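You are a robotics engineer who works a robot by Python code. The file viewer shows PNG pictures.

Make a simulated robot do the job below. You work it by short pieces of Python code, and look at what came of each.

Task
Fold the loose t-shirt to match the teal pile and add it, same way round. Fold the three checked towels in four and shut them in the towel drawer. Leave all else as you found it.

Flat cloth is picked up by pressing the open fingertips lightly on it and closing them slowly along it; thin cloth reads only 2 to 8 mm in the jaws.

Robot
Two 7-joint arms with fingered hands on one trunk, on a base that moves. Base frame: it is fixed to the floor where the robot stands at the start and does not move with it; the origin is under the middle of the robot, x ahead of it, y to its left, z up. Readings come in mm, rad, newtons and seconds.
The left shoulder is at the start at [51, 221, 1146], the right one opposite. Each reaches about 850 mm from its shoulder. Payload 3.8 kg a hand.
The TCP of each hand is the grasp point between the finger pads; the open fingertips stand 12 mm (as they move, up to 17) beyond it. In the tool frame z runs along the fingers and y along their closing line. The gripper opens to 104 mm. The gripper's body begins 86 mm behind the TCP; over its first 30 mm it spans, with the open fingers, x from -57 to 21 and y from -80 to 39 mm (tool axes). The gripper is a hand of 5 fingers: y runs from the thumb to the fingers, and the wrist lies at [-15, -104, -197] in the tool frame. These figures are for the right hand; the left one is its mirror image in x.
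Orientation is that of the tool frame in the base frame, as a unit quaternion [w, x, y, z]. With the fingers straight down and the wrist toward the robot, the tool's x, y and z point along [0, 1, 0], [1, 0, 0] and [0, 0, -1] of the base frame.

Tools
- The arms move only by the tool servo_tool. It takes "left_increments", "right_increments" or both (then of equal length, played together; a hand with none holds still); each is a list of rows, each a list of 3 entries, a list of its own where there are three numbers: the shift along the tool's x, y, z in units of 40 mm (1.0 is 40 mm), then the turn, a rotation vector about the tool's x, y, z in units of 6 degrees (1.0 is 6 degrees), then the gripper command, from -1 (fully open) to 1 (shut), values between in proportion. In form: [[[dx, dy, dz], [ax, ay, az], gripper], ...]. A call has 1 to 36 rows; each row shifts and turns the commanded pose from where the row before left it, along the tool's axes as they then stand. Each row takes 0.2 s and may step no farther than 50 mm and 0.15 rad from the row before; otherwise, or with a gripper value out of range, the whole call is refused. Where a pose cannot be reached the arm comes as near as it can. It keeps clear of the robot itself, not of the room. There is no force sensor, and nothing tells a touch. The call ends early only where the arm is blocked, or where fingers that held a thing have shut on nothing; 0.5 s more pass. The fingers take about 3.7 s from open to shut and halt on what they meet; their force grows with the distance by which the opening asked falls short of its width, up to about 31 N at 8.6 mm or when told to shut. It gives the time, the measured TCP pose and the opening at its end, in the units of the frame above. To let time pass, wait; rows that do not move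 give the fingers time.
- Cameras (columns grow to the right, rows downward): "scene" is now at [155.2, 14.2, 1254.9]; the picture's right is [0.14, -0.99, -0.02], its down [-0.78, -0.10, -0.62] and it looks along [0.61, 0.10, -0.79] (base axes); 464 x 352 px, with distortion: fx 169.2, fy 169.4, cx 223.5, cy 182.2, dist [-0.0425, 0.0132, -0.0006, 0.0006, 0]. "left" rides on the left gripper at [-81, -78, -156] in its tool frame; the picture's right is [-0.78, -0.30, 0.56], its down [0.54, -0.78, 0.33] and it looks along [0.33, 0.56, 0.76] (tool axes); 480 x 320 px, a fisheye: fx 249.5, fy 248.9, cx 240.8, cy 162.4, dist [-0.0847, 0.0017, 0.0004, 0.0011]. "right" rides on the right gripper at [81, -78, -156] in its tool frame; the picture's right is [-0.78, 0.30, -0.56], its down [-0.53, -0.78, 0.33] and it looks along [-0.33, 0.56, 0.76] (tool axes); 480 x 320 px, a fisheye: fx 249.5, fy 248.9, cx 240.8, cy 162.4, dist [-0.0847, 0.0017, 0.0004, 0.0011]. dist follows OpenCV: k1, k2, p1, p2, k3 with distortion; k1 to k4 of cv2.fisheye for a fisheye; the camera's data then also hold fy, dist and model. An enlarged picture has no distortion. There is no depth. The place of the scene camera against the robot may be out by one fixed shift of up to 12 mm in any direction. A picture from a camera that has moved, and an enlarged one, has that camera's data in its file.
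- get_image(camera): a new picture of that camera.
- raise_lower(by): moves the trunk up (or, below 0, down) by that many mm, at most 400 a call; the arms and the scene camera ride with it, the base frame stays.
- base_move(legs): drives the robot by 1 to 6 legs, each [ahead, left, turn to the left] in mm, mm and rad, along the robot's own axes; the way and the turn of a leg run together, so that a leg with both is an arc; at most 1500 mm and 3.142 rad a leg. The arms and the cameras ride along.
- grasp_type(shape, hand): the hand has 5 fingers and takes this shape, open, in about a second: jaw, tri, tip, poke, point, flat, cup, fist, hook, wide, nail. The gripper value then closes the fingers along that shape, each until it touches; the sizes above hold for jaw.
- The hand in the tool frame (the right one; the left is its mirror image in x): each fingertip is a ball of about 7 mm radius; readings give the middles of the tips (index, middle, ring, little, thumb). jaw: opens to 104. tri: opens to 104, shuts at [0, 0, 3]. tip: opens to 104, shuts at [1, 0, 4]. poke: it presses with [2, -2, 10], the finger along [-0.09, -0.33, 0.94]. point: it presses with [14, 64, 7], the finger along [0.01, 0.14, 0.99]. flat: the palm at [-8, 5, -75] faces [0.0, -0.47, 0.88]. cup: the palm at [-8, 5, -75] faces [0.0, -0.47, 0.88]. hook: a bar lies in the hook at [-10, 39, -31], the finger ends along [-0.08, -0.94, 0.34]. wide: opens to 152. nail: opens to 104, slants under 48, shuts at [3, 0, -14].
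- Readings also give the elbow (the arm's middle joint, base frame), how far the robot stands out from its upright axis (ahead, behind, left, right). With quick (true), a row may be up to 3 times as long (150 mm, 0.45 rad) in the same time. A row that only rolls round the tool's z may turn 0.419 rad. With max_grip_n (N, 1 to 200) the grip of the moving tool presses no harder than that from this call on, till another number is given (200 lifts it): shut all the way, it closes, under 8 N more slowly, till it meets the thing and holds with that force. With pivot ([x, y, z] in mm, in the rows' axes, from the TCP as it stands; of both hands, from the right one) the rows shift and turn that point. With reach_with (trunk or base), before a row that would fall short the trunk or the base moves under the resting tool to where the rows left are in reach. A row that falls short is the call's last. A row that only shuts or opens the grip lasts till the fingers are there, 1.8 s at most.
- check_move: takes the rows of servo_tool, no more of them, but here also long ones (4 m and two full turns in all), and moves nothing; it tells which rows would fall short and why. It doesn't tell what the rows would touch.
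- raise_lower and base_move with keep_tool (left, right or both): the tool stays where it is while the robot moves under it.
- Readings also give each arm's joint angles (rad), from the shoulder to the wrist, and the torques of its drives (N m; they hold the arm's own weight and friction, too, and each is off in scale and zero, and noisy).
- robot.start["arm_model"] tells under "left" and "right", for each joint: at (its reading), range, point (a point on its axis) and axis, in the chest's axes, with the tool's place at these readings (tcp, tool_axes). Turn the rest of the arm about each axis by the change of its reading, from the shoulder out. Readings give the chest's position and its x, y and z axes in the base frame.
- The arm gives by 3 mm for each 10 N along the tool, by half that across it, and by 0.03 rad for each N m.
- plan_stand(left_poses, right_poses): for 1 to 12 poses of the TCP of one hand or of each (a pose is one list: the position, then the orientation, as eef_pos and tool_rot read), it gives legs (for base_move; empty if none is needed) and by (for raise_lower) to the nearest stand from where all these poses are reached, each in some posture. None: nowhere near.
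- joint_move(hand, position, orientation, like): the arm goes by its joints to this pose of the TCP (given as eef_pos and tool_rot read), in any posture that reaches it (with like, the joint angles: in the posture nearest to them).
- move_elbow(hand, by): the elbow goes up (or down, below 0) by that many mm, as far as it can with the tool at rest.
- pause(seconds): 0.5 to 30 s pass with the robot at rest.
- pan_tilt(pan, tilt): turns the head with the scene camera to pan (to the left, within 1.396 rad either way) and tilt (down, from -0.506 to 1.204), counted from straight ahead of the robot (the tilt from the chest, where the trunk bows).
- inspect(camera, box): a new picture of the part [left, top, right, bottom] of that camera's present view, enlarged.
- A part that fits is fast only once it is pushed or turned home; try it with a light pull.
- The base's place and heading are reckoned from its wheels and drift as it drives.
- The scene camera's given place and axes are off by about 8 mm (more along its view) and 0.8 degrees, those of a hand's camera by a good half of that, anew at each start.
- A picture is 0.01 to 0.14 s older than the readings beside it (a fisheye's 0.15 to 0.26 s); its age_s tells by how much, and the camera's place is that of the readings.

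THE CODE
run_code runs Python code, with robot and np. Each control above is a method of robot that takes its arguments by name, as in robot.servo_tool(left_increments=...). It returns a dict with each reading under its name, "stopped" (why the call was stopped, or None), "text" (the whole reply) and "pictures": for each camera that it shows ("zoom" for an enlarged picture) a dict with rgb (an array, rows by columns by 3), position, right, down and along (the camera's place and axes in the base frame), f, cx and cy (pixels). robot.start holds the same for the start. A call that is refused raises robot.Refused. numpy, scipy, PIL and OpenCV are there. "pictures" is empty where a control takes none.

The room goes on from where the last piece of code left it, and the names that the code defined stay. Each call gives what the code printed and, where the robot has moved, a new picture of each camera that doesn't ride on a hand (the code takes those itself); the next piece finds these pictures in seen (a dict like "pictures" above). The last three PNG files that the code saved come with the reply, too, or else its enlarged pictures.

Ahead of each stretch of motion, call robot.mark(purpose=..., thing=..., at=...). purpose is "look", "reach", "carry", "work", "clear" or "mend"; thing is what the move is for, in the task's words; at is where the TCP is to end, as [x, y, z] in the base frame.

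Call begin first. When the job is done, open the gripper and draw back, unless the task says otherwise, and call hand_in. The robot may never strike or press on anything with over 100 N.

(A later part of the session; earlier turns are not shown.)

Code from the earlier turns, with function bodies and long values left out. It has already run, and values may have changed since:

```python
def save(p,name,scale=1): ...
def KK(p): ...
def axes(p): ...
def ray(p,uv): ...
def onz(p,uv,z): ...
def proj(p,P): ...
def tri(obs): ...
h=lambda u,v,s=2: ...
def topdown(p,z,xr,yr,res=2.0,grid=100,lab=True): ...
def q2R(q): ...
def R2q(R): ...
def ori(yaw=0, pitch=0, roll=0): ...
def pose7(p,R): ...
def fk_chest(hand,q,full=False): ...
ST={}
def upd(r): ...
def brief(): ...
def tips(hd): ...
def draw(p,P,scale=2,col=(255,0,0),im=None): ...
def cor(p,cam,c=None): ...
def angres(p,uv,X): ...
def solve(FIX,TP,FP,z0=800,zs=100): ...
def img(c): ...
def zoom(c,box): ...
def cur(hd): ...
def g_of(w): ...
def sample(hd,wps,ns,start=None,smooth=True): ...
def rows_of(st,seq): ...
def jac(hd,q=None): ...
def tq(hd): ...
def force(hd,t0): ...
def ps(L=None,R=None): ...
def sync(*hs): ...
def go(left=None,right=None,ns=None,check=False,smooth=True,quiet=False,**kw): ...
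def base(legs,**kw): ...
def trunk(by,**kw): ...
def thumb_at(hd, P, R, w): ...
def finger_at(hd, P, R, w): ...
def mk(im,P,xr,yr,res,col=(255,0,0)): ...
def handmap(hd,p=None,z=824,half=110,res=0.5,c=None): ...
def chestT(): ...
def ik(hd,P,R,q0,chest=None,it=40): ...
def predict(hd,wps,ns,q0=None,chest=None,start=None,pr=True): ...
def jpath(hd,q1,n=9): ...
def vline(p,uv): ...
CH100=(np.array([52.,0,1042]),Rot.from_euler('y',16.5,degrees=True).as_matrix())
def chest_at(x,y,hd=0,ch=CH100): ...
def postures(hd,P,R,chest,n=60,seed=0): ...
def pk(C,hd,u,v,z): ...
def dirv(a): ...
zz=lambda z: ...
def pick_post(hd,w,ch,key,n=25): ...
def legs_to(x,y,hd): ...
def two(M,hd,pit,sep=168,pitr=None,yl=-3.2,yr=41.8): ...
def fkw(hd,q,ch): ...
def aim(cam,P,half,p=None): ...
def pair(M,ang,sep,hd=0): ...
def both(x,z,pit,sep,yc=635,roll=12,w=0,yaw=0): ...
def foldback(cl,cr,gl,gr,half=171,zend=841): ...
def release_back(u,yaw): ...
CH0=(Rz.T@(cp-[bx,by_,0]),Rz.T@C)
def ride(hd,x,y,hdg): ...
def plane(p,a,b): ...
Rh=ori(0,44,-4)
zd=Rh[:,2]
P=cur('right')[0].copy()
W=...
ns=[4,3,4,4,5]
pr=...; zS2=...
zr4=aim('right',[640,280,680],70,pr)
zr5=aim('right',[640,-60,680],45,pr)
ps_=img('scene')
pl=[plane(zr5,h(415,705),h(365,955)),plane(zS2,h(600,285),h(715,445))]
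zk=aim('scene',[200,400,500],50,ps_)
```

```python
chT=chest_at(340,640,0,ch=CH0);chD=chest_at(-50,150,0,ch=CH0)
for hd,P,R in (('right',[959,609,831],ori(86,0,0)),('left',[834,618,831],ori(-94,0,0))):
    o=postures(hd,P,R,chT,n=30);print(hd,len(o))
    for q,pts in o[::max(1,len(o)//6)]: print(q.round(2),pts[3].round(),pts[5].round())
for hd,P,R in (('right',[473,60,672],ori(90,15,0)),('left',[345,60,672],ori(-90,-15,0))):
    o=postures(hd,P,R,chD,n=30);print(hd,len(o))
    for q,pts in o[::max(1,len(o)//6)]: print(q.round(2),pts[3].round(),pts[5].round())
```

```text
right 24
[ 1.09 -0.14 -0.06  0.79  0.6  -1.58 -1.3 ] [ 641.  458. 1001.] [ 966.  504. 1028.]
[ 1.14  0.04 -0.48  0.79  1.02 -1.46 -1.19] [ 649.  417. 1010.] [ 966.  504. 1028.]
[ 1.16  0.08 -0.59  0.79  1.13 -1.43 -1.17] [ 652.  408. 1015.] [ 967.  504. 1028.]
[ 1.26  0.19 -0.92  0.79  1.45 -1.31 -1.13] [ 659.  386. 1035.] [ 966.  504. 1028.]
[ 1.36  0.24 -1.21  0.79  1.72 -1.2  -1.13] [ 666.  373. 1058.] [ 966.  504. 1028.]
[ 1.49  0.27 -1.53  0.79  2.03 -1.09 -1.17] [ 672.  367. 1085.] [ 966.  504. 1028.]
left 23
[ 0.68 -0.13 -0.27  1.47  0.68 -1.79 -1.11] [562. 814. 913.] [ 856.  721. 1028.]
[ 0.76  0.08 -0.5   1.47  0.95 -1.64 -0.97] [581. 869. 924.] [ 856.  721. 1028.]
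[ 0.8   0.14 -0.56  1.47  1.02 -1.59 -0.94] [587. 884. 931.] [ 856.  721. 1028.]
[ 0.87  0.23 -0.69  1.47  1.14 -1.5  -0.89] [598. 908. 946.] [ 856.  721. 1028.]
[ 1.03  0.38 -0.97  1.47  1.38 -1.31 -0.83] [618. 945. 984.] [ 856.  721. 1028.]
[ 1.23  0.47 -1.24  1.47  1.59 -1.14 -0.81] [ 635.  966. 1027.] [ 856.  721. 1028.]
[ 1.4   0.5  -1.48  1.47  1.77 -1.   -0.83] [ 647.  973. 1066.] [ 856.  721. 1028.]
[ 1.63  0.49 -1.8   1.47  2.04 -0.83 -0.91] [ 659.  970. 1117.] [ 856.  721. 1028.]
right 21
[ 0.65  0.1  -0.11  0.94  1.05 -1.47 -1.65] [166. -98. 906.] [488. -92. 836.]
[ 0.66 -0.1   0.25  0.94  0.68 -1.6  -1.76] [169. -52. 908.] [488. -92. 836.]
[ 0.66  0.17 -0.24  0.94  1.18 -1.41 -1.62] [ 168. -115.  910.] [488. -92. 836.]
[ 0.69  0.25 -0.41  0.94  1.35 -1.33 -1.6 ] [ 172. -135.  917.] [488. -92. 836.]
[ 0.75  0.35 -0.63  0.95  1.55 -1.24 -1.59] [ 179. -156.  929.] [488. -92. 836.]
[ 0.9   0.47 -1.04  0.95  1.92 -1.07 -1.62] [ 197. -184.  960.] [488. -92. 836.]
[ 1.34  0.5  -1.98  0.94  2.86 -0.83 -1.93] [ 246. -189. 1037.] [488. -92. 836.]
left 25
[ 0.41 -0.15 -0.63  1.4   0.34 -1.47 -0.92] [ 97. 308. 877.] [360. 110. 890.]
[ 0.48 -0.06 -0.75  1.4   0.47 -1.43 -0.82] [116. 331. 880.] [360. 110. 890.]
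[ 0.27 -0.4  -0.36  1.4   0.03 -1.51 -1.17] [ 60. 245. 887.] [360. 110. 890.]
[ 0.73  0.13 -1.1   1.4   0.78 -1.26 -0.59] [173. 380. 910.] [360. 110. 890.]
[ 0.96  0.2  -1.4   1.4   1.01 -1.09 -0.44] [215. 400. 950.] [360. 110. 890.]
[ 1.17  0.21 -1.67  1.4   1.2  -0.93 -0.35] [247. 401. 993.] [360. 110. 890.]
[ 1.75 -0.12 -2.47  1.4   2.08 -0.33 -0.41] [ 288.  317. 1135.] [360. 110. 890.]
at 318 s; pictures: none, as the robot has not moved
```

```python
robot.mark(purpose='reach',thing='red checked towel',at=[900,612,831])
l1=legs_to(40,600,0);print(l1)
r=base(l1+[[295,35,0]]);print(r['stopped']);brief()
p=img('scene');save(p,'s.png',2)
z=aim('scene',[900,610,822],75,p);td=topdown(z,824,(720,1080),(280,940),res=0.7,grid=50); save(td,'td.png')
```

```text
[[99.3811135910979, 197.1133781153199, -0.016]]
None
left [813.9 819.8 894.4] ypr [-3.7  5.3  0.2] w 33.1 elb [493.0, 1088.8, 995.0] q [0.579, 0.963, -0.588, 2.306, 0.539, -1.398, 0.866]
right [835.7 397.1 900.3] ypr [24.2 20.2  0. ] w 44.2 elb [498.9, 176.9, 1278.9] q [-0.377, 2.185, -0.019, 2.217, -0.459, -0.33, 2.37]
t 322.1 base [339.2, 638.3, -0.002] chest [351.9, 637.7, 1152.8] [0.9902, -0.0038, -0.1395] trunk [-225.0, 231.0] out [550.0, 340.0, 530.0, 540.0]
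at 322 s; pictures: scene, s.png, td.png
```

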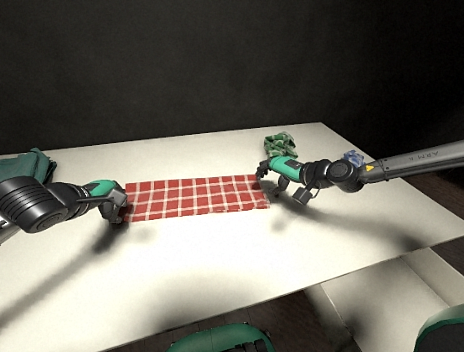

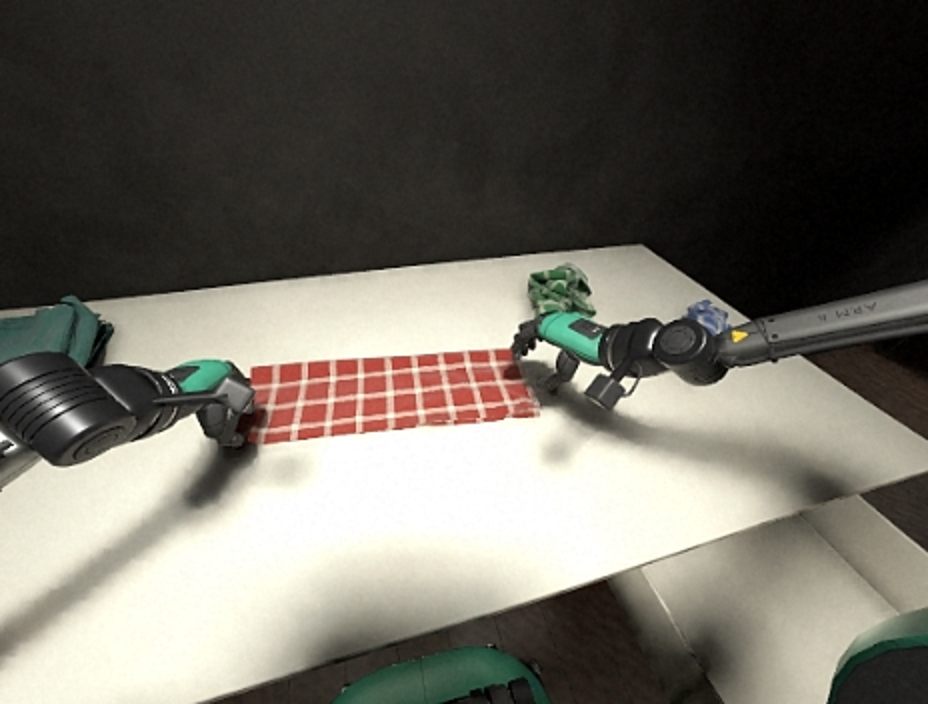

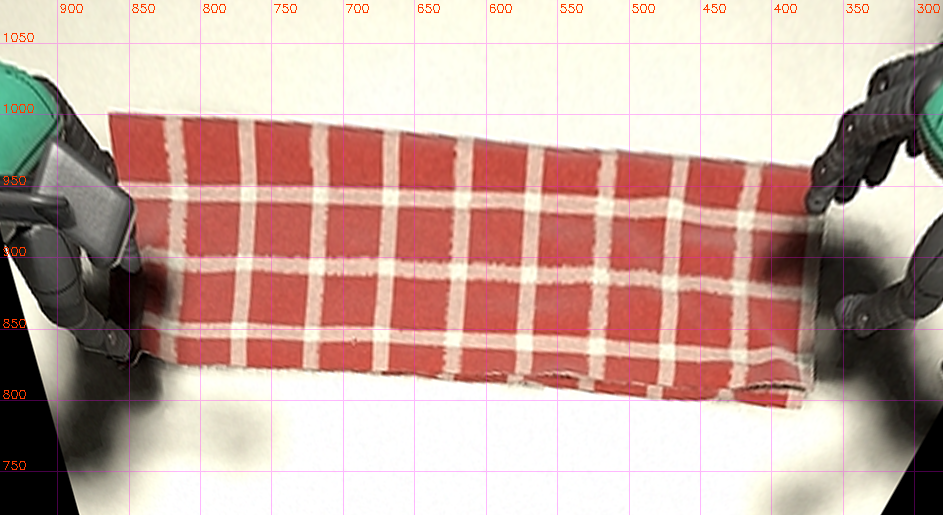

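```python
Rr=ori(85.5,0,0);Rl=ori(-94.5,0,0)
q1,e,a,pts=ik('right',[955,600,920],Rr,[1.35,0.3,-1.1,0.8,1.6,-1.2,-1.1]);print(q1.round(2),e,a,pts[3].round())
jpath('right',q1)
print('servo:');predict('right',[([900,520,915],ori(55,10,0),48),([958,610,880],Rr,48),([958,610,831],Rr,48)],[5,5,3])
predict('left',[([825,720,900],ori(-50,3,0),48),([836,619,880],Rl,48),([836,619,831],Rl,48)],[6,6,3])
```

```text
[ 1.42  0.31 -1.08  0.96  1.64 -1.35 -0.97] 0.006806785294934543 1.2743760997502613e-05 [ 668.  350. 1080.]
[836. 397. 901.] lowtip 887.0 elb [ 498.  177. 1279.] wr [ 690.  315. 1050.]
[901. 255. 952.] lowtip 934.0 elb [ 447.  143. 1239.] wr [ 709.  244. 1066.]
[908. 136. 951.] lowtip 933.0 elb [ 420.  126. 1180.] wr [ 720.  190. 1059.]
[897.  83. 898.] lowtip 883.0 elb [ 422.  126. 1115.] wr [ 739.  165. 1034.]
[901. 113. 829.] lowtip 821.0 elb [ 453.  144. 1058.] wr [ 776.  175. 1005.]
[925. 209. 787.] lowtip 781.0 elb [ 505.  178. 1021.] wr [831. 220. 990.]
[952. 340. 793.] lowtip 785.0 elb [ 568.  225. 1013.] wr [ 890.  294. 1004.]
[965. 476. 843.] lowtip 836.0 elb [ 627.  284. 1035.] wr [ 938.  390. 1048.]
[955. 600. 920.] lowtip 916.0 elb [ 668.  350. 1080.] wr [ 962.  495. 1117.]
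servo:
right [900. 520. 915.] e 0 0.00 elb [ 596.  233. 1248.] wr [ 834.  399. 1091.] [-0.88  2.41  0.66  1.73 -0.52  0.3   2.31]
right [958. 610. 880.] e 62 0.12 elb [ 643.  277. 1203.] wr [ 893.  461. 1092.] [-1.15  2.57  0.99  1.43 -0.64  0.69  2.01]
right [958. 610. 831.] e 79 0.14 elb [ 642.  276. 1200.] wr [ 879.  454. 1057.] [-1.15  2.57  0.89  1.48 -0.56  0.57  1.92]
left [825. 720. 900.] e 0 0.00 elb [ 551. 1049.  991.] wr [ 763.  817. 1092.] [ 0.83  0.78 -0.73  2.04  1.06 -1.23  0.04]
left [836. 619. 880.] e 0 0.00 elb [630. 945. 999.] wr [ 859.  722. 1077.] [ 1.09  0.38 -0.92  1.52  1.4  -1.4  -0.77]
left [836. 619. 831.] e 0 0.00 elb [620. 943. 983.] wr [ 859.  722. 1028.] [ 1.02  0.38 -0.95  1.47  1.37 -1.33 -0.84]
at 322 s; pictures: none, as the robot has not moved
```

```python
def jeval(hd,q1,n=13):
    q0=np.array(ST[hd+'_joint angles']);cp,C=chestT();Ps=[];lo=[]
    for t in np.linspace(0,1,n):
        p,r,pts,ax=fk_chest(hd,q0+(q1-q0)*t,True);tp=(np.array(ST[hd+'_fingertips'])@r.T+p)@C.T+cp
        Ps.append(C@p+cp);lo.append(tp[:,2].min())
    Ps=np.array(Ps);d=Ps[-1]-Ps[0];L=np.linalg.norm(d);d/=L
    s=np.clip((Ps-Ps[0])@d,0,L);dev=np.linalg.norm(Ps-Ps[0]-s[:,None]*d,axis=1).max()
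    return dev,min(lo),np.linalg.norm(np.diff(Ps,axis=0),axis=1).sum()
res=[]
for P,R in [([930,540,1000],ori(80,0,0)),([900,480,1000],ori(60,10,0)),([880,450,980],ori(45,15,0)),([860,420,980],ori(30,20,0)),([950,590,1000],Rr),([950,590,960],Rr),([860,350,980],ori(30,20,0))]:
    for q0 in ([1.7,0.8,-1.1,1.0,1.95,-1.7,-1.3],[2.2,0.9,-1.8,1.6,1.9,-1.,-0.3],[2.6,0.9,-2.3,1.6,1.9,-.6,0],[1.2,0.8,-1,1.8,1.2,-1.3,0.3],[0.8,0.5,-.5,1.8,0.8,-1.5,0.3]):
        q,e,a,pts=ik('right',P,R,q0,it=80)
        if e<1 and a<.01: res.append((jeval('right',q),P,q.round(2),pts[3].round()))
res.sort(key=lambda r:r[0][2]+np.linalg.norm(np.array(r[1])-[958,610,880]))
for r in res: print(np.round(r[0]),r[1],r[2],r[3])
```

```text
[131. 887. 278.] [860, 420, 980] [ 0.92  1.38 -0.78  2.16  1.21 -0.67  0.3 ] [ 457.  133. 1109.]
[137. 887. 306.] [860, 420, 980] [ 0.4   0.86 -0.06  2.16  1.04 -1.13  0.03] [467. 196. 969.]
[145. 887. 309.] [860, 420, 980] [ 1.29  1.43 -1.19  2.16  1.22 -0.61  0.34] [ 457.  131. 1129.]
[ 99. 887. 260.] [860, 350, 980] [ 0.85  1.56 -0.76  2.06  1.59 -0.54 -0.06] [ 422.  125. 1143.]
[ 99. 887. 300.] [860, 350, 980] [ 0.26  0.94  0.15  2.06  1.25 -1.09 -0.17] [439. 178. 983.]
[168. 887. 363.] [860, 420, 980] [ 2.09  1.42 -2.03  2.16  1.23 -0.51  0.41] [ 459.  131. 1161.]
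[121. 887. 305.] [860, 350, 980] [ 1.22  1.56 -1.13  2.06  1.59 -0.53 -0.06] [ 422.  125. 1144.]
[164. 887. 372.] [860, 420, 980] [ 2.58  1.34 -2.57  2.16  1.23 -0.41  0.49] [ 462.  136. 1196.]
[180. 887. 419.] [880, 450, 980] [ 1.03  1.14 -0.79  1.93  1.5  -0.9  -0.16] [ 511.  159. 1076.]
[183. 887. 429.] [880, 450, 980] [ 1.36  1.23 -1.18  1.93  1.61 -0.76 -0.16] [ 510.  150. 1115.]
[182. 887. 444.] [880, 450, 980] [ 2.    1.23 -1.91  1.93  1.79 -0.57 -0.19] [ 510.  150. 1173.]
[170. 887. 446.] [880, 450, 980] [ 2.37  1.15 -2.35  1.93  1.99 -0.44 -0.29] [ 513.  159. 1216.]
[198. 887. 463.] [880, 450, 980] [ 0.66  0.75 -0.22  1.94  1.21 -1.29 -0.26] [524. 222. 972.]
[161. 887. 393.] [860, 350, 980] [ 2.07  1.56 -1.99  2.06  1.6  -0.53 -0.06] [ 422.  125. 1147.]
[180. 887. 439.] [860, 350, 980] [ 2.64  1.55 -2.57  2.06  1.6  -0.52 -0.06] [ 422.  125. 1150.]
[204. 867. 573.] [900, 480, 1000] [ 2.19  0.97 -2.11  1.68  2.32 -0.7  -0.7 ] [ 562.  190. 1220.]
[215. 884. 575.] [900, 480, 1000] [ 1.94  1.02 -1.78  1.68  2.1  -0.81 -0.58] [ 564.  182. 1181.]
[231. 887. 582.] [900, 480, 1000] [ 1.45  1.   -1.16  1.68  1.8  -1.03 -0.47] [ 568.  186. 1113.]
[238. 887. 591.] [900, 480, 1000] [ 1.2   0.9  -0.81  1.68  1.63 -1.18 -0.45] [ 573.  201. 1068.]
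[257. 887. 640.] [900, 480, 1000] [ 0.94  0.6  -0.35  1.68  1.31 -1.5  -0.48] [586. 259. 996.]
[254. 801. 797.] [930, 540, 1000] [ 2.05  0.58 -1.98  1.24  2.43 -1.05 -0.98] [ 638.  278. 1222.]
[266. 822. 800.] [930, 540, 1000] [ 1.9   0.62 -1.73  1.24  2.22 -1.14 -0.89] [ 641.  270. 1191.]
[290. 853. 826.] [930, 540, 1000] [ 1.59  0.59 -1.22  1.24  1.83 -1.34 -0.79] [ 647.  276. 1126.]
[274. 746. 905.] [950, 590, 960] [ 1.91  0.39 -1.92  1.02  2.44 -1.08 -1.1 ] [ 668.  331. 1192.]
[305. 865. 849.] [930, 540, 1000] [ 1.43  0.52 -0.94  1.24  1.62 -1.48 -0.77] [ 650.  291. 1091.]
[284. 766. 908.] [950, 590, 960] [ 1.8   0.41 -1.71  1.02  2.23 -1.15 -1.03] [ 669.  325. 1168.]
[305. 797. 937.] [950, 590, 960] [ 1.56  0.39 -1.25  1.02  1.82 -1.32 -0.94] [ 669.  330. 1115.]
[327. 879. 898.] [930, 540, 1000] [ 1.26  0.35 -0.57  1.24  1.31 -1.68 -0.79] [ 652.  329. 1048.]
[278. 763. 922.] [950, 590, 1000] [ 1.97  0.38 -1.91  1.    2.46 -1.14 -1.07] [ 665.  333. 1210.]
[321. 811. 962.] [950, 590, 960] [ 1.44  0.34 -0.99  1.02  1.6  -1.44 -0.92] [ 668.  342. 1087.]
[288. 784. 925.] [950, 590, 1000] [ 1.86  0.4  -1.69  1.    2.25 -1.21 -1.  ] [ 667.  327. 1186.]
[310. 820. 952.] [950, 590, 1000] [ 1.63  0.38 -1.23  1.    1.84 -1.38 -0.91] [ 671.  333. 1134.]
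[ 345.  827. 1013.] [950, 590, 960] [ 1.3   0.21 -0.65  1.02  1.28 -1.6  -0.94] [ 665.  372. 1054.]
[327. 834. 977.] [950, 590, 1000] [ 1.51  0.32 -0.97  1.    1.61 -1.49 -0.89] [ 672.  346. 1106.]
[ 352.  851. 1026.] [950, 590, 1000] [ 1.37  0.2  -0.63  1.    1.3  -1.65 -0.91] [ 672.  375. 1074.]
at 322 s; pictures: none, as the robot has not moved
```

```python
q1,e,a,pts=ik('right',[860,420,975],ori(30,20,0),[0.7,1.15,-0.5,2.16,1.15,-0.9,0.2]);jpath('right',q1,7)
robot.mark(purpose='reach',thing='red checked towel',at=[958,610,831])
r=upd(robot.joint_move(hand='right',position=[860,420,975],orientation=list(map(float,R2q(ori(30,20,0)))),like=q1.tolist()));sync();brief()
WR=[([920,530,925],ori(62,8,0),48),([958,610,868],Rr,48)];WL=[([826,715,895],ori(-52,3,0),46),([836,619,868],Rl,48)]
predict('right',WR,[6,6]);predict('left',WL,[6,6])
if go(left=WL,right=WR,ns=[7,7],check=True):
    go(left=WL,right=WR,ns=[7,7])
    save(np.hstack([handmap('left'),handmap('right')]),'h.png');save(aim('scene',[900,612,850],45),'z.png',2);brief()
```

```text
[836. 397. 901.] lowtip 887.0 elb [ 498.  177. 1279.] wr [ 690.  315. 1050.]
[864. 348. 937.] lowtip 920.0 elb [ 462.  154. 1257.] wr [ 691.  295. 1068.]
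[876. 310. 956.] lowtip 939.0 elb [ 434.  137. 1225.] wr [ 691.  283. 1080.]
[877. 295. 960.] lowtip 944.0 elb [ 419.  127. 1186.] wr [ 695.  279. 1089.]
[875. 310. 957.] lowtip 942.0 elb [ 418.  124. 1145.] wr [ 702.  285. 1097.]
[870. 354. 959.] lowtip 946.0 elb [ 431.  129. 1105.] wr [ 712.  300. 1108.]
[860. 420. 975.] lowtip 962.0 elb [ 456.  140. 1072.] wr [ 724.  324. 1125.]
left [814.7 820.2 893.8] ypr [-3.7  5.3  0.3] w 33.1 elb [493.1, 1089.1, 994.0] q [0.579, 0.963, -0.588, 2.306, 0.541, -1.4, 0.866]
right [860.1 420.2 975.3] ypr [30.1 20.  -0.2] w 44.2 elb [456.0, 141.1, 1070.9] q [0.583, 1.276, -0.414, 2.162, 1.169, -0.777, 0.234]
t 325.5 base [339.4, 638.3, -0.002] chest [353.4, 638.0, 1151.8] [0.99, -0.0038, -0.1413] trunk [-225.0, 231.0] out [570.0, 340.0, 530.0, 570.0]
right [920. 530. 925.] e 0 0.00 elb [ 596.  252. 1015.] wr [ 872.  407. 1106.] [ 1.05  0.66 -0.75  1.57  1.4  -1.2  -0.5 ]
right [958. 610. 868.] e 0 0.00 elb [ 663.  374. 1043.] wr [ 965.  505. 1065.] [ 1.29  0.22 -0.91  0.89  1.45 -1.35 -1.04]
left [826. 715. 895.] e 0 0.00 elb [ 555. 1047.  989.] wr [ 767.  815. 1087.] [ 0.84  0.77 -0.75  2.02  1.07 -1.22  0.01]
left [836. 619. 868.] e 0 0.00 elb [629. 946. 994.] wr [ 859.  722. 1065.] [ 1.07  0.39 -0.93  1.51  1.4  -1.38 -0.78]
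max step 21 mm 0.120 rad; every row is in reach
left at [836.3 618.8 868.2] err [ 0.3 -0.2  0.2] ang 0.008 w 46.8
right at [957.7 609.8 867.1] err [-0.3 -0.2 -0.9] ang 0.005 w 47.5
left [836.3 618.8 868.2] ypr [-94.8   0.3   0. ] w 46.8 elb [626.9, 944.1, 991.1] q [1.058, 0.377, -0.906, 1.513, 1.384, -1.396, -0.792]
right [957.7 609.8 867.1] ypr [85.5  0.1  0.2] w 47.5 elb [663.2, 374.9, 1041.8] q [1.279, 0.218, -0.895, 0.89, 1.436, -1.36, -1.042]
t 328.8 base [339.4, 638.3, -0.002] chest [353.9, 638.2, 1151.8] [0.9899, -0.0038, -0.1417] trunk [-225.0, 231.0] out [680.0, 340.0, 390.0, 360.0]
at 329 s; pictures: scene, h.png, z.png
```

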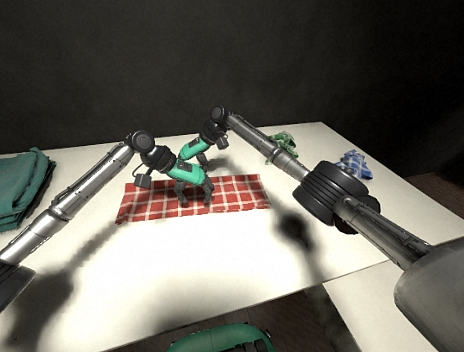

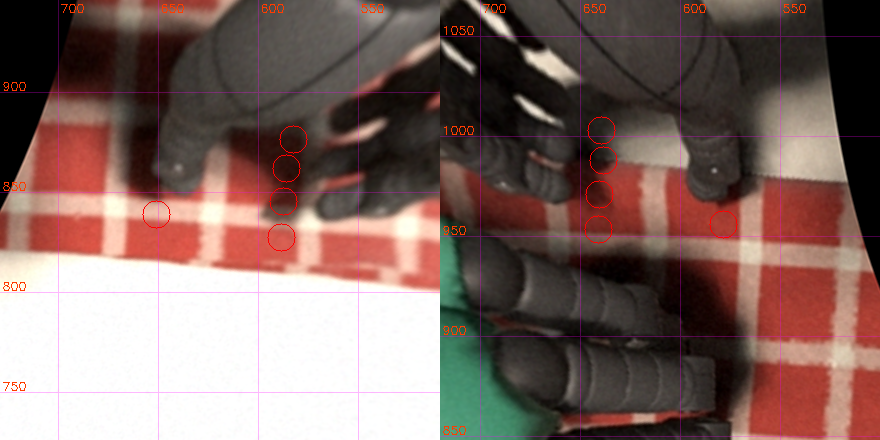

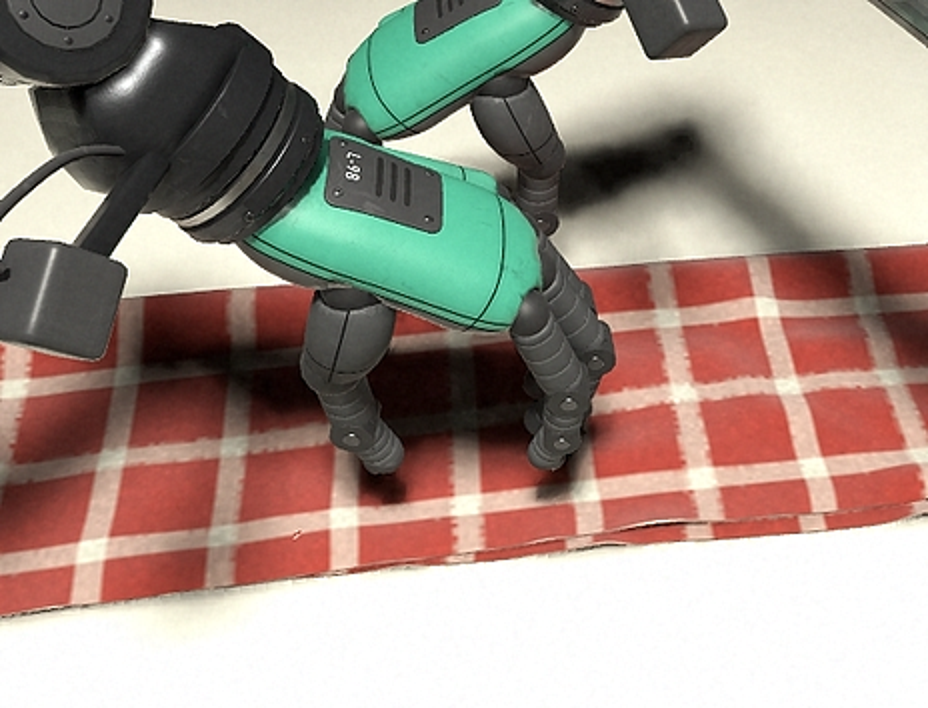

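```python
PL=np.array([837,618.5,831.]);PR=np.array([960,609,831.])
go(left=[(PL,Rl,47),(PL,Rl,12),(PL+[0,0,1],Rl,0),(PL+[0,0,1],Rl,0)],right=[(PR,Rr,47),(PR,Rr,12),(PR+[0,0,1],Rr,0),(PR+[0,0,1],Rr,0)],ns=[3,7,2,2])
save(aim('scene',[880,612,840],50),'z.png',2)
save(np.hstack([aim('left',PL,70)['rgb'],aim('right',PR,70)['rgb']]),'h.png',1)
```

```text
left at [837.9 618.7 833.4] err [0.9 0.2 1.4] ang 0.002 w 9.1
right at [959.  609.  832.7] err [-1.   0.   0.7] ang 0.003 w 7.4
at 333 s; pictures: scene, z.png, h.png
```

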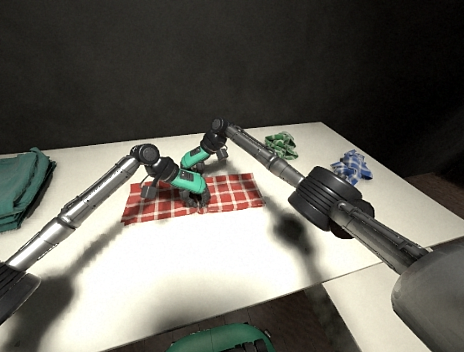

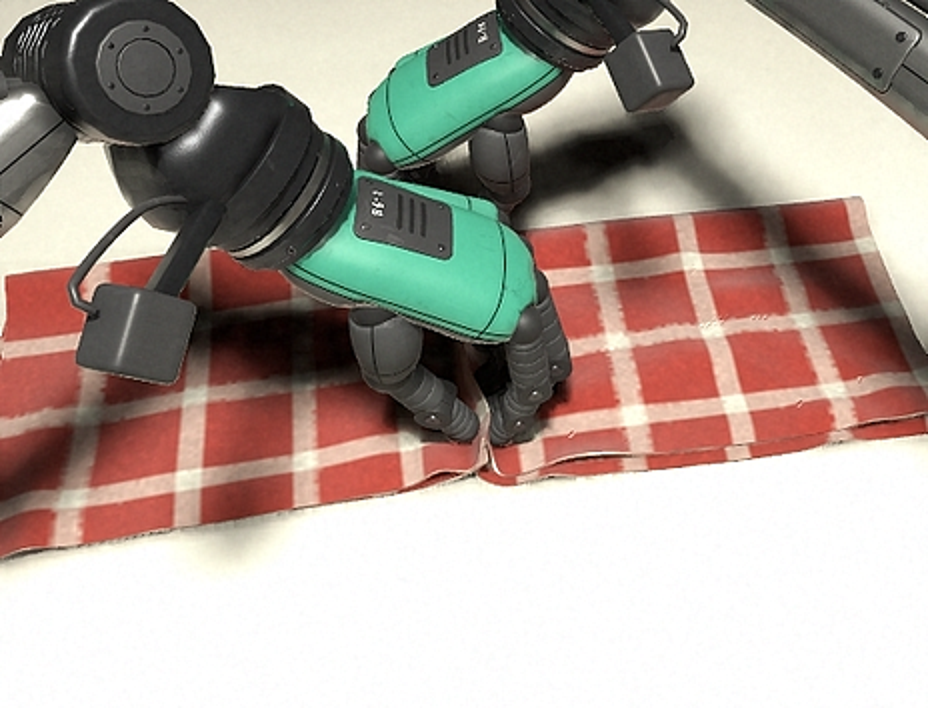

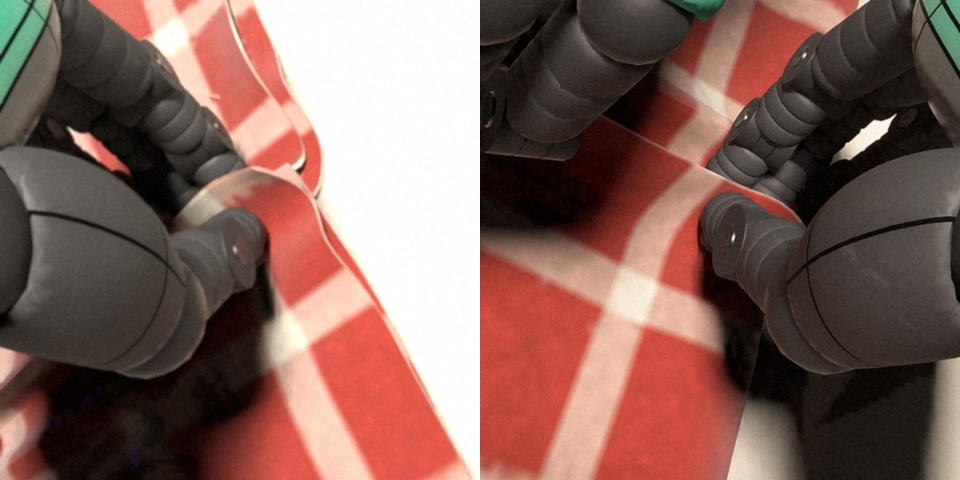

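```python
robot.mark(purpose='work',thing='red checked towel (second fold)',at=[837,618,1090])
go(left=[(PL+zz(25),Rl,0),(PL+zz(110),Rl,0)],right=[(PR+zz(25),Rr,0),(PR+zz(110),Rr,0)],ns=[3,4])
save(aim('scene',[860,612,880],55),'z.png',2)
save(np.hstack([img('left')['rgb'],img('right')['rgb']]),'h.png',1)
```

```text
left at [837.6 618.8 941.3] err [0.6 0.3 0.3] ang 0.005 w 5.5
right at [959.5 608.7 940.1] err [-0.5 -0.3 -0.9] ang 0.007 w 2.2
at 336 s; pictures: scene, z.png, h.png
```

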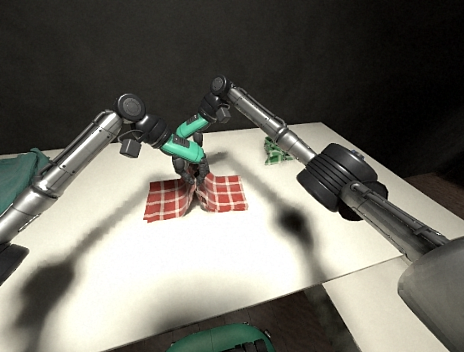

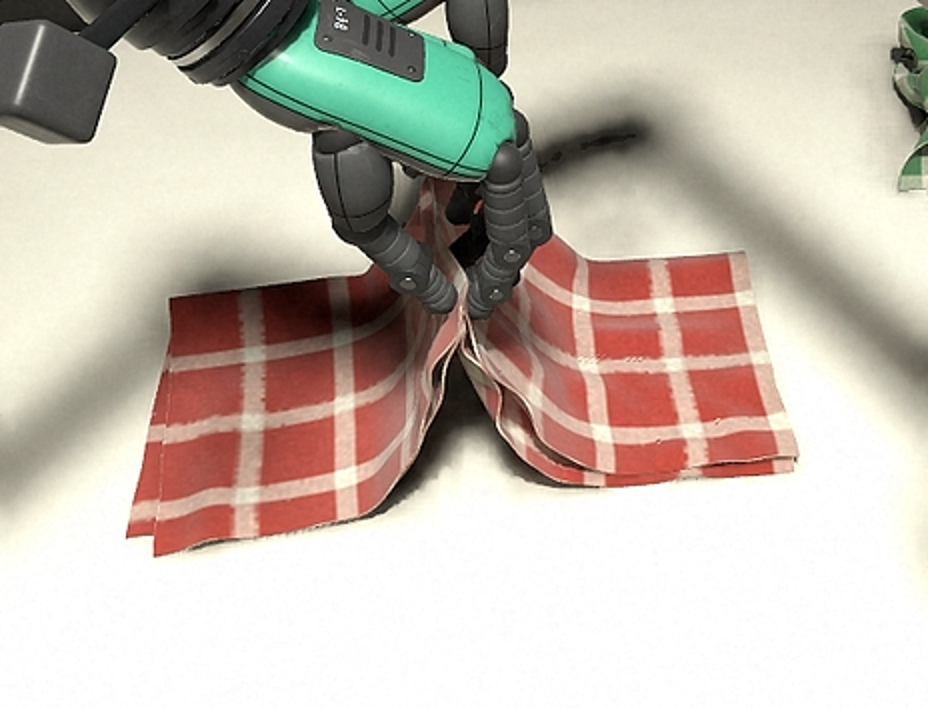

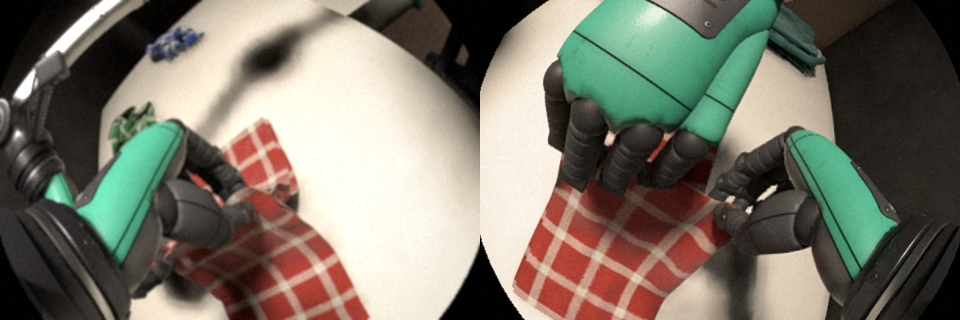

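```python
SEP=123.4
def fg(x,y,z,hd=0,pit=0,sep=None,w=0,roll=0):
    # facing grips; (x,y,z) near (left) grip, far (right) grip along heading hd; pit>0 leans both wrists to -y
    sep=SEP if sep is None else sep;a=np.array([x,y,z],float)
    return (a,ori(hd-90,-pit,-roll),w),(a+dirv(hd)*sep,ori(hd+90,pit,roll),w)
def gof(wl,ns,**kw): return go(left=[w[0] for w in wl],right=[w[1] for w in wl],ns=ns,**kw)
wl=[fg(835,619,1040,-4.4),fg(800,628,1080,-2),fg(745,640,1085,0)]
predict('left',[w[0] for w in wl],[4,3,4]);predict('right',[w[1] for w in wl],[4,3,4])
if gof(wl,[4,3,4],check=True):
    gof(wl,[4,3,4])
    save(aim('scene',[790,640,980],75),'z.png',2)
    save(np.hstack([img('left')['rgb'],img('right')['rgb']]),'h.png',1);brief()
```

```text
left [ 835.  619. 1040.] e 0 0.00 elb [ 667.  930. 1067.] wr [ 858.  722. 1237.] [ 1.35  0.32 -0.8   1.51  1.53 -1.64 -0.59]
left [ 800.  628. 1080.] e 0 0.00 elb [ 665.  943. 1077.] wr [ 819.  732. 1277.] [ 1.38  0.37 -0.75  1.66  1.57 -1.68 -0.42]
left [ 745.  640. 1085.] e 0 0.00 elb [ 653.  968. 1066.] wr [ 760.  744. 1282.] [ 1.32  0.45 -0.71  1.91  1.6  -1.69 -0.24]
right [ 958.  610. 1040.] e 0 0.00 elb [ 682.  380. 1123.] wr [ 965.  504. 1237.] [ 1.56  0.2  -0.84  0.88  1.5  -1.59 -0.89]
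right [ 923.  624. 1080.] e 0 0.00 elb [ 681.  371. 1127.] wr [ 935.  519. 1277.] [ 1.57  0.23 -0.82  1.04  1.53 -1.65 -0.77]
right [ 868.  640. 1085.] e 0 0.00 elb [ 675.  351. 1106.] wr [ 883.  536. 1282.] [ 1.49  0.29 -0.8   1.34  1.56 -1.66 -0.6 ]
max step 30 mm 0.014 rad; every row is in reach
left at [ 744.9  640.6 1084.5] err [-0.1  0.6 -0.5] ang 0.006 w 5.5
right at [ 867.3  639.4 1085.2] err [-1.1 -0.6  0.2] ang 0.006 w 1.7
left [ 744.9  640.6 1084.5] ypr [-90.2   0.2   0. ] w 5.5 elb [652.1, 966.1, 1063.1] q [1.309, 0.445, -0.698, 1.911, 1.592, -1.695, -0.248]
right [ 867.3  639.4 1085.2] ypr [89.7 -0.   0. ] w 1.7 elb [674.0, 349.9, 1105.0] q [1.489, 0.297, -0.799, 1.347, 1.557, -1.663, -0.592]
t 338.2 base [339.4, 638.3, -0.002] chest [352.9, 638.0, 1153.5] [0.9902, -0.0038, -0.1395] trunk [-225.0, 231.0] out [590.0, 340.0, 400.0, 360.0]
at 339 s; pictures: scene, z.png, h.png
```

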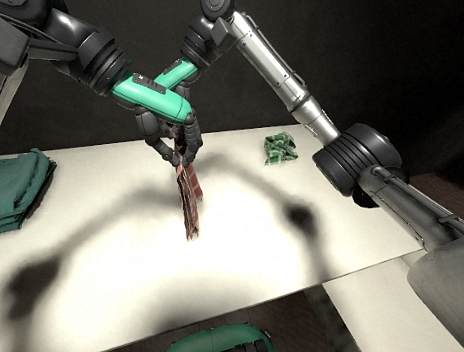

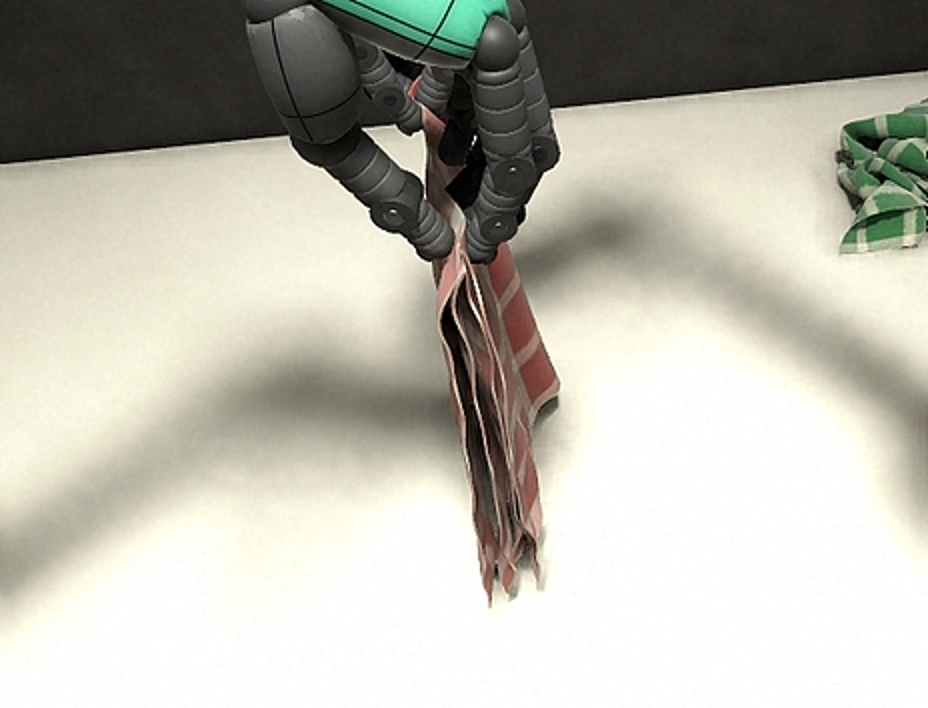

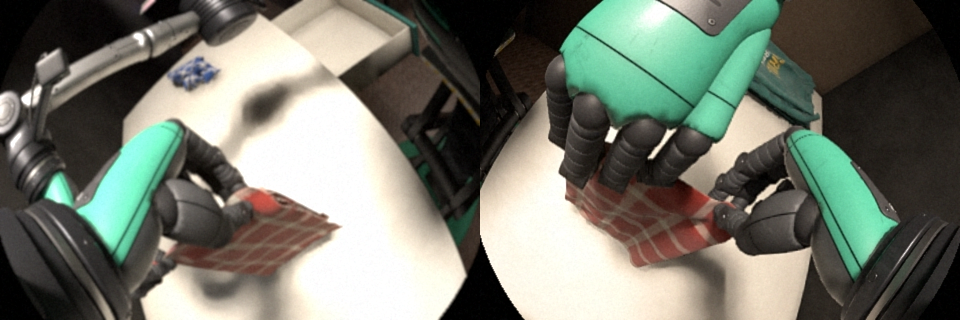

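```python
zz_=aim('scene',[790,640,980],75)
def onx(p,uv,x):
    o=np.array(p['position']);d=np.array(ray(p,uv)).reshape(-1)[-3:];return o+d*(x-o[0])/d[0]
print(onx(zz_,h(490,605),725).round(),onx(zz_,h(542,588),725).round(),onx(zz_,h(557,392),892).round())
robot.mark(purpose='carry',thing='red checked towel',at=[407,30,675])
upd(robot.pan_tilt(pan=0.0,tilt=0.8))
r=base([[-330,-60,0],[-62,-420,0]]);print(r['stopped']);brief()
p=img('scene');save(p,'s.png',2)
save(np.hstack([img('left')['rgb'],img('right')['rgb']]),'h.png',1)
```

```text
[725. 654. 835.] [725. 622. 844.] [892. 592. 823.]
None
left [ 358.1  168.5 1085.1] ypr [-89.5   0.1  -0.1] w 5.5 elb [262.0, 493.0, 1062.9] q [1.309, 0.443, -0.698, 1.911, 1.593, -1.696, -0.248]
right [ 480.3  168.7 1085.1] ypr [90.5  0.1  0.1] w 1.7 elb [291.1, -121.0, 1106.0] q [1.489, 0.295, -0.799, 1.344, 1.559, -1.663, -0.593]
t 345.8 base [-43.1, 158.6, 0.007] chest [-34.3, 161.3, 1153.6] [0.9902, 0.0077, -0.1395] trunk [-226.0, 230.0] out [590.0, 380.0, 400.0, 360.0]
at 347 s; pictures: scene, s.png, h.png
```

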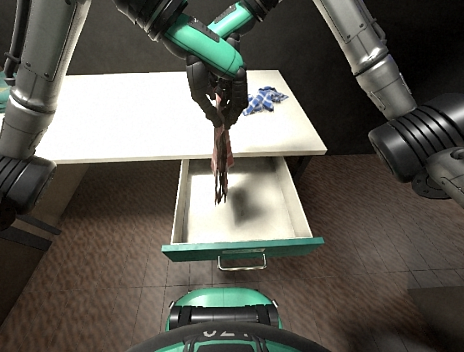

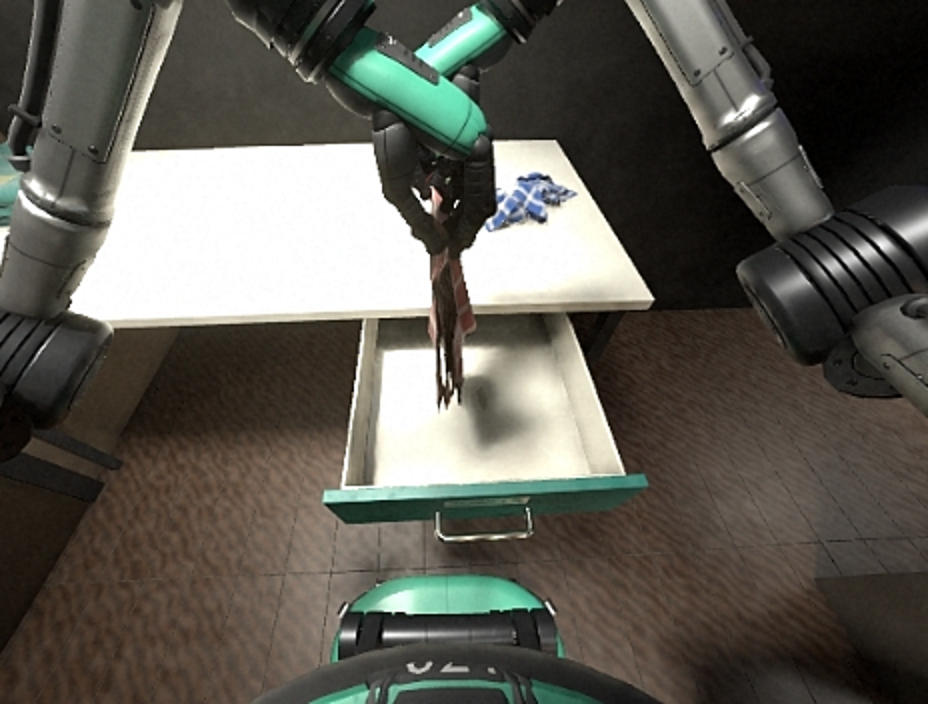

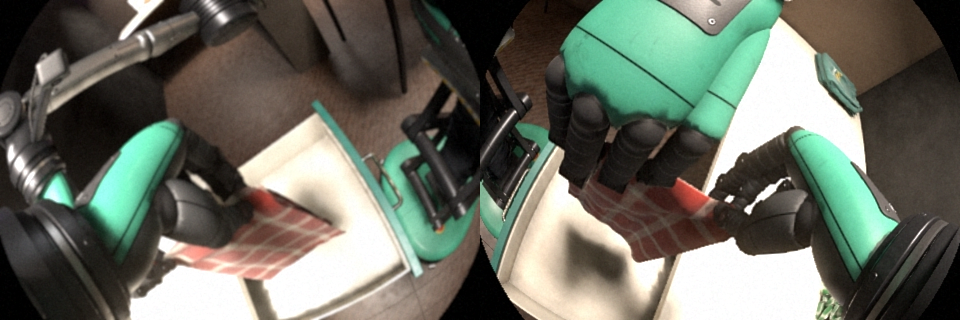

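```python
zD=zoom('scene',[150,140,340,284]);save(zD,'z.png',2)
pl_=img('left');zl=aim('left',[330,100,700],110,pl_);save(zl,'l.png',2)
zr=aim('right',[600,280,700],70);save(zr,'r.png',2)
```

```text
at 348 s; pictures: z.png, l.png, r.png
```

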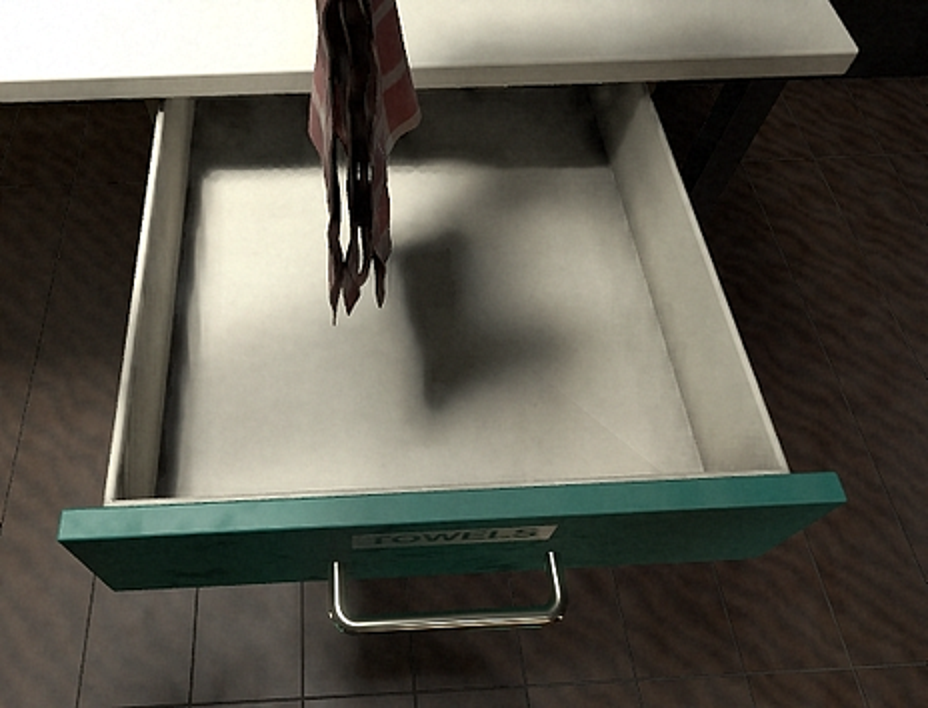

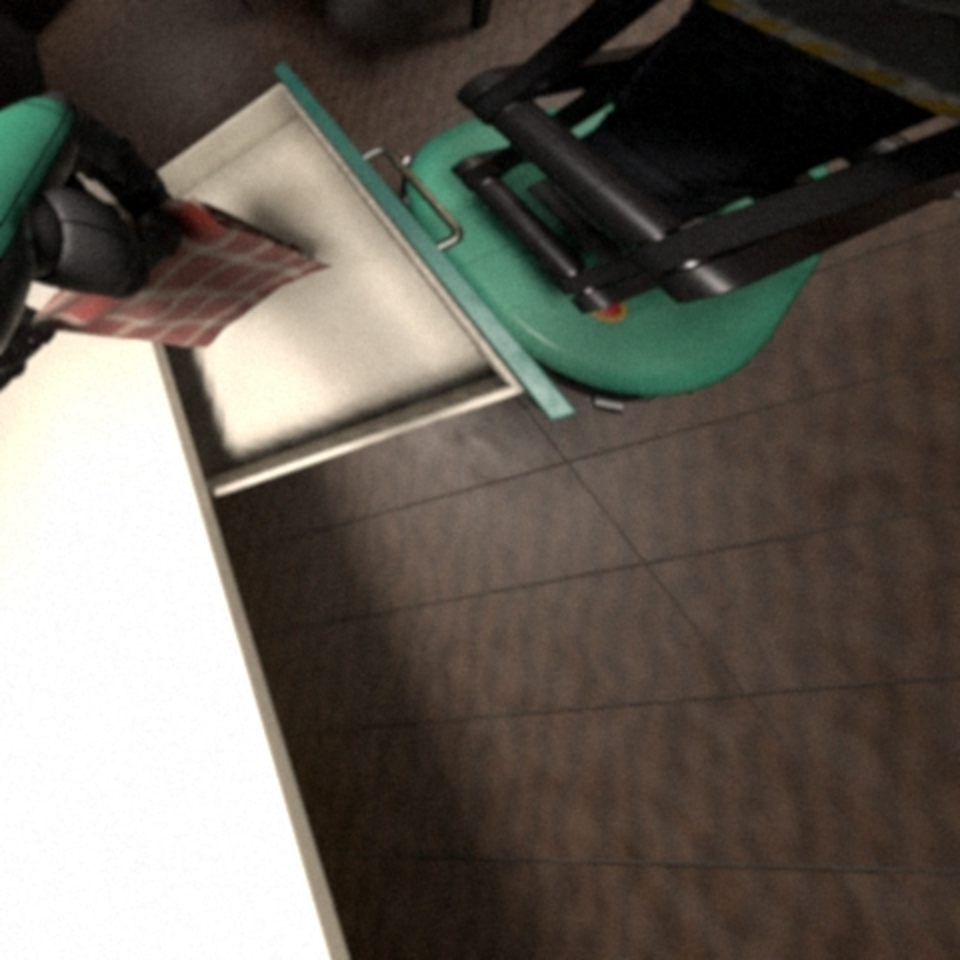

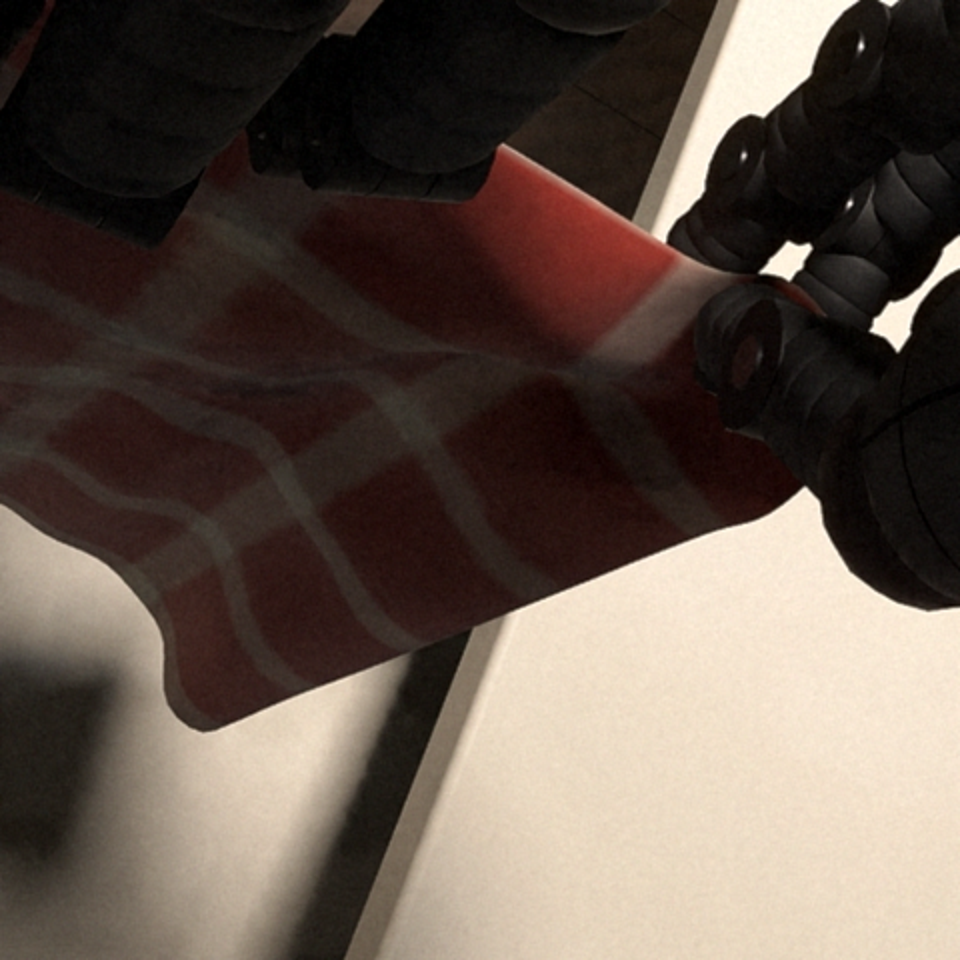

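```python
print('front top L inner',tri([(zD,h(62,511)),(zl,h(553,419))]),'outer',tri([(zD,h(59,541)),(zl,h(576,411))]))
print('front top R inner',tri([(zD,h(836,473)),(zl,h(275,70))]))
print('box corner L',tri([(zD,h(112,498)),(zl,h(510,388))]),'box corner R',tri([(zD,h(782,472)),(zl,h(281,88))]))
print('handle L',tri([(zD,h(343,620)),(zl,h(458,240))]))
print('near corner of towel',tri([(zD,h(335,323)),(zl,h(330,266))]))
print('table edge',[onz(zD,h(u,v),821).round() for u,v in [(5,82),(857,49)]])
for z0 in (760,770):print('wall tops inner',z0,[onz(zD,h(u,v),z0).round() for u,v in [(163,115),(112,495),(650,100),(780,468)]])
for z0 in (650,660,670):print('floor edges',z0,[onz(zD,h(u,v),z0).round() for u,v in [(190,160),(157,493),(612,170),(703,468)]], onz(zl,h(303,118),z0).round())
```

```text
front top L inner (array([244.333, 331.243, 784.911]), [0.9, 0.9]) outer (array([228.022, 330.008, 784.165]), [1.2, 1.2])
front top R inner (array([ 263.422, -121.781,  775.689]), [6.8, 6.8])
box corner L (array([255.72 , 307.973, 770.844]), [0.9, 0.9]) box corner R (array([270.359, -99.67 , 758.309]), [5.9, 5.9])
handle L (array([203.293, 173.627, 677.38 ]), [4.1, 4.1])
near corner of towel (array([324.862, 175.461, 857.662]), [2.3, 2.3])
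table edge [array([[554., 428., 821.]]), array([[ 591., -242.,  821.]])]
wall tops inner 760 [array([[577., 322., 760.]]), array([[261., 311., 760.]]), array([[594., -94., 760.]]), array([[ 276., -104.,  760.]])]
wall tops inner 770 [array([[567., 319., 770.]]), array([[258., 308., 770.]]), array([[584., -89., 770.]]), array([[272., -99., 770.]])]
floor edges 650 [array([[619., 322., 650.]]), array([[296., 309., 650.]]), array([[606., -92., 650.]]), array([[ 313., -105.,  650.]])] [[265. -92. 650.]]
floor edges 660 [array([[611., 320., 660.]]), array([[293., 307., 660.]]), array([[598., -88., 660.]]), array([[ 309., -100.,  660.]])] [[265. -86. 660.]]
floor edges 670 [array([[603., 317., 670.]]), array([[290., 304., 670.]]), array([[590., -84., 670.]]), array([[306., -96., 670.]])] [[265. -81. 670.]]
at 348 s; pictures: none, as the robot has not moved
```

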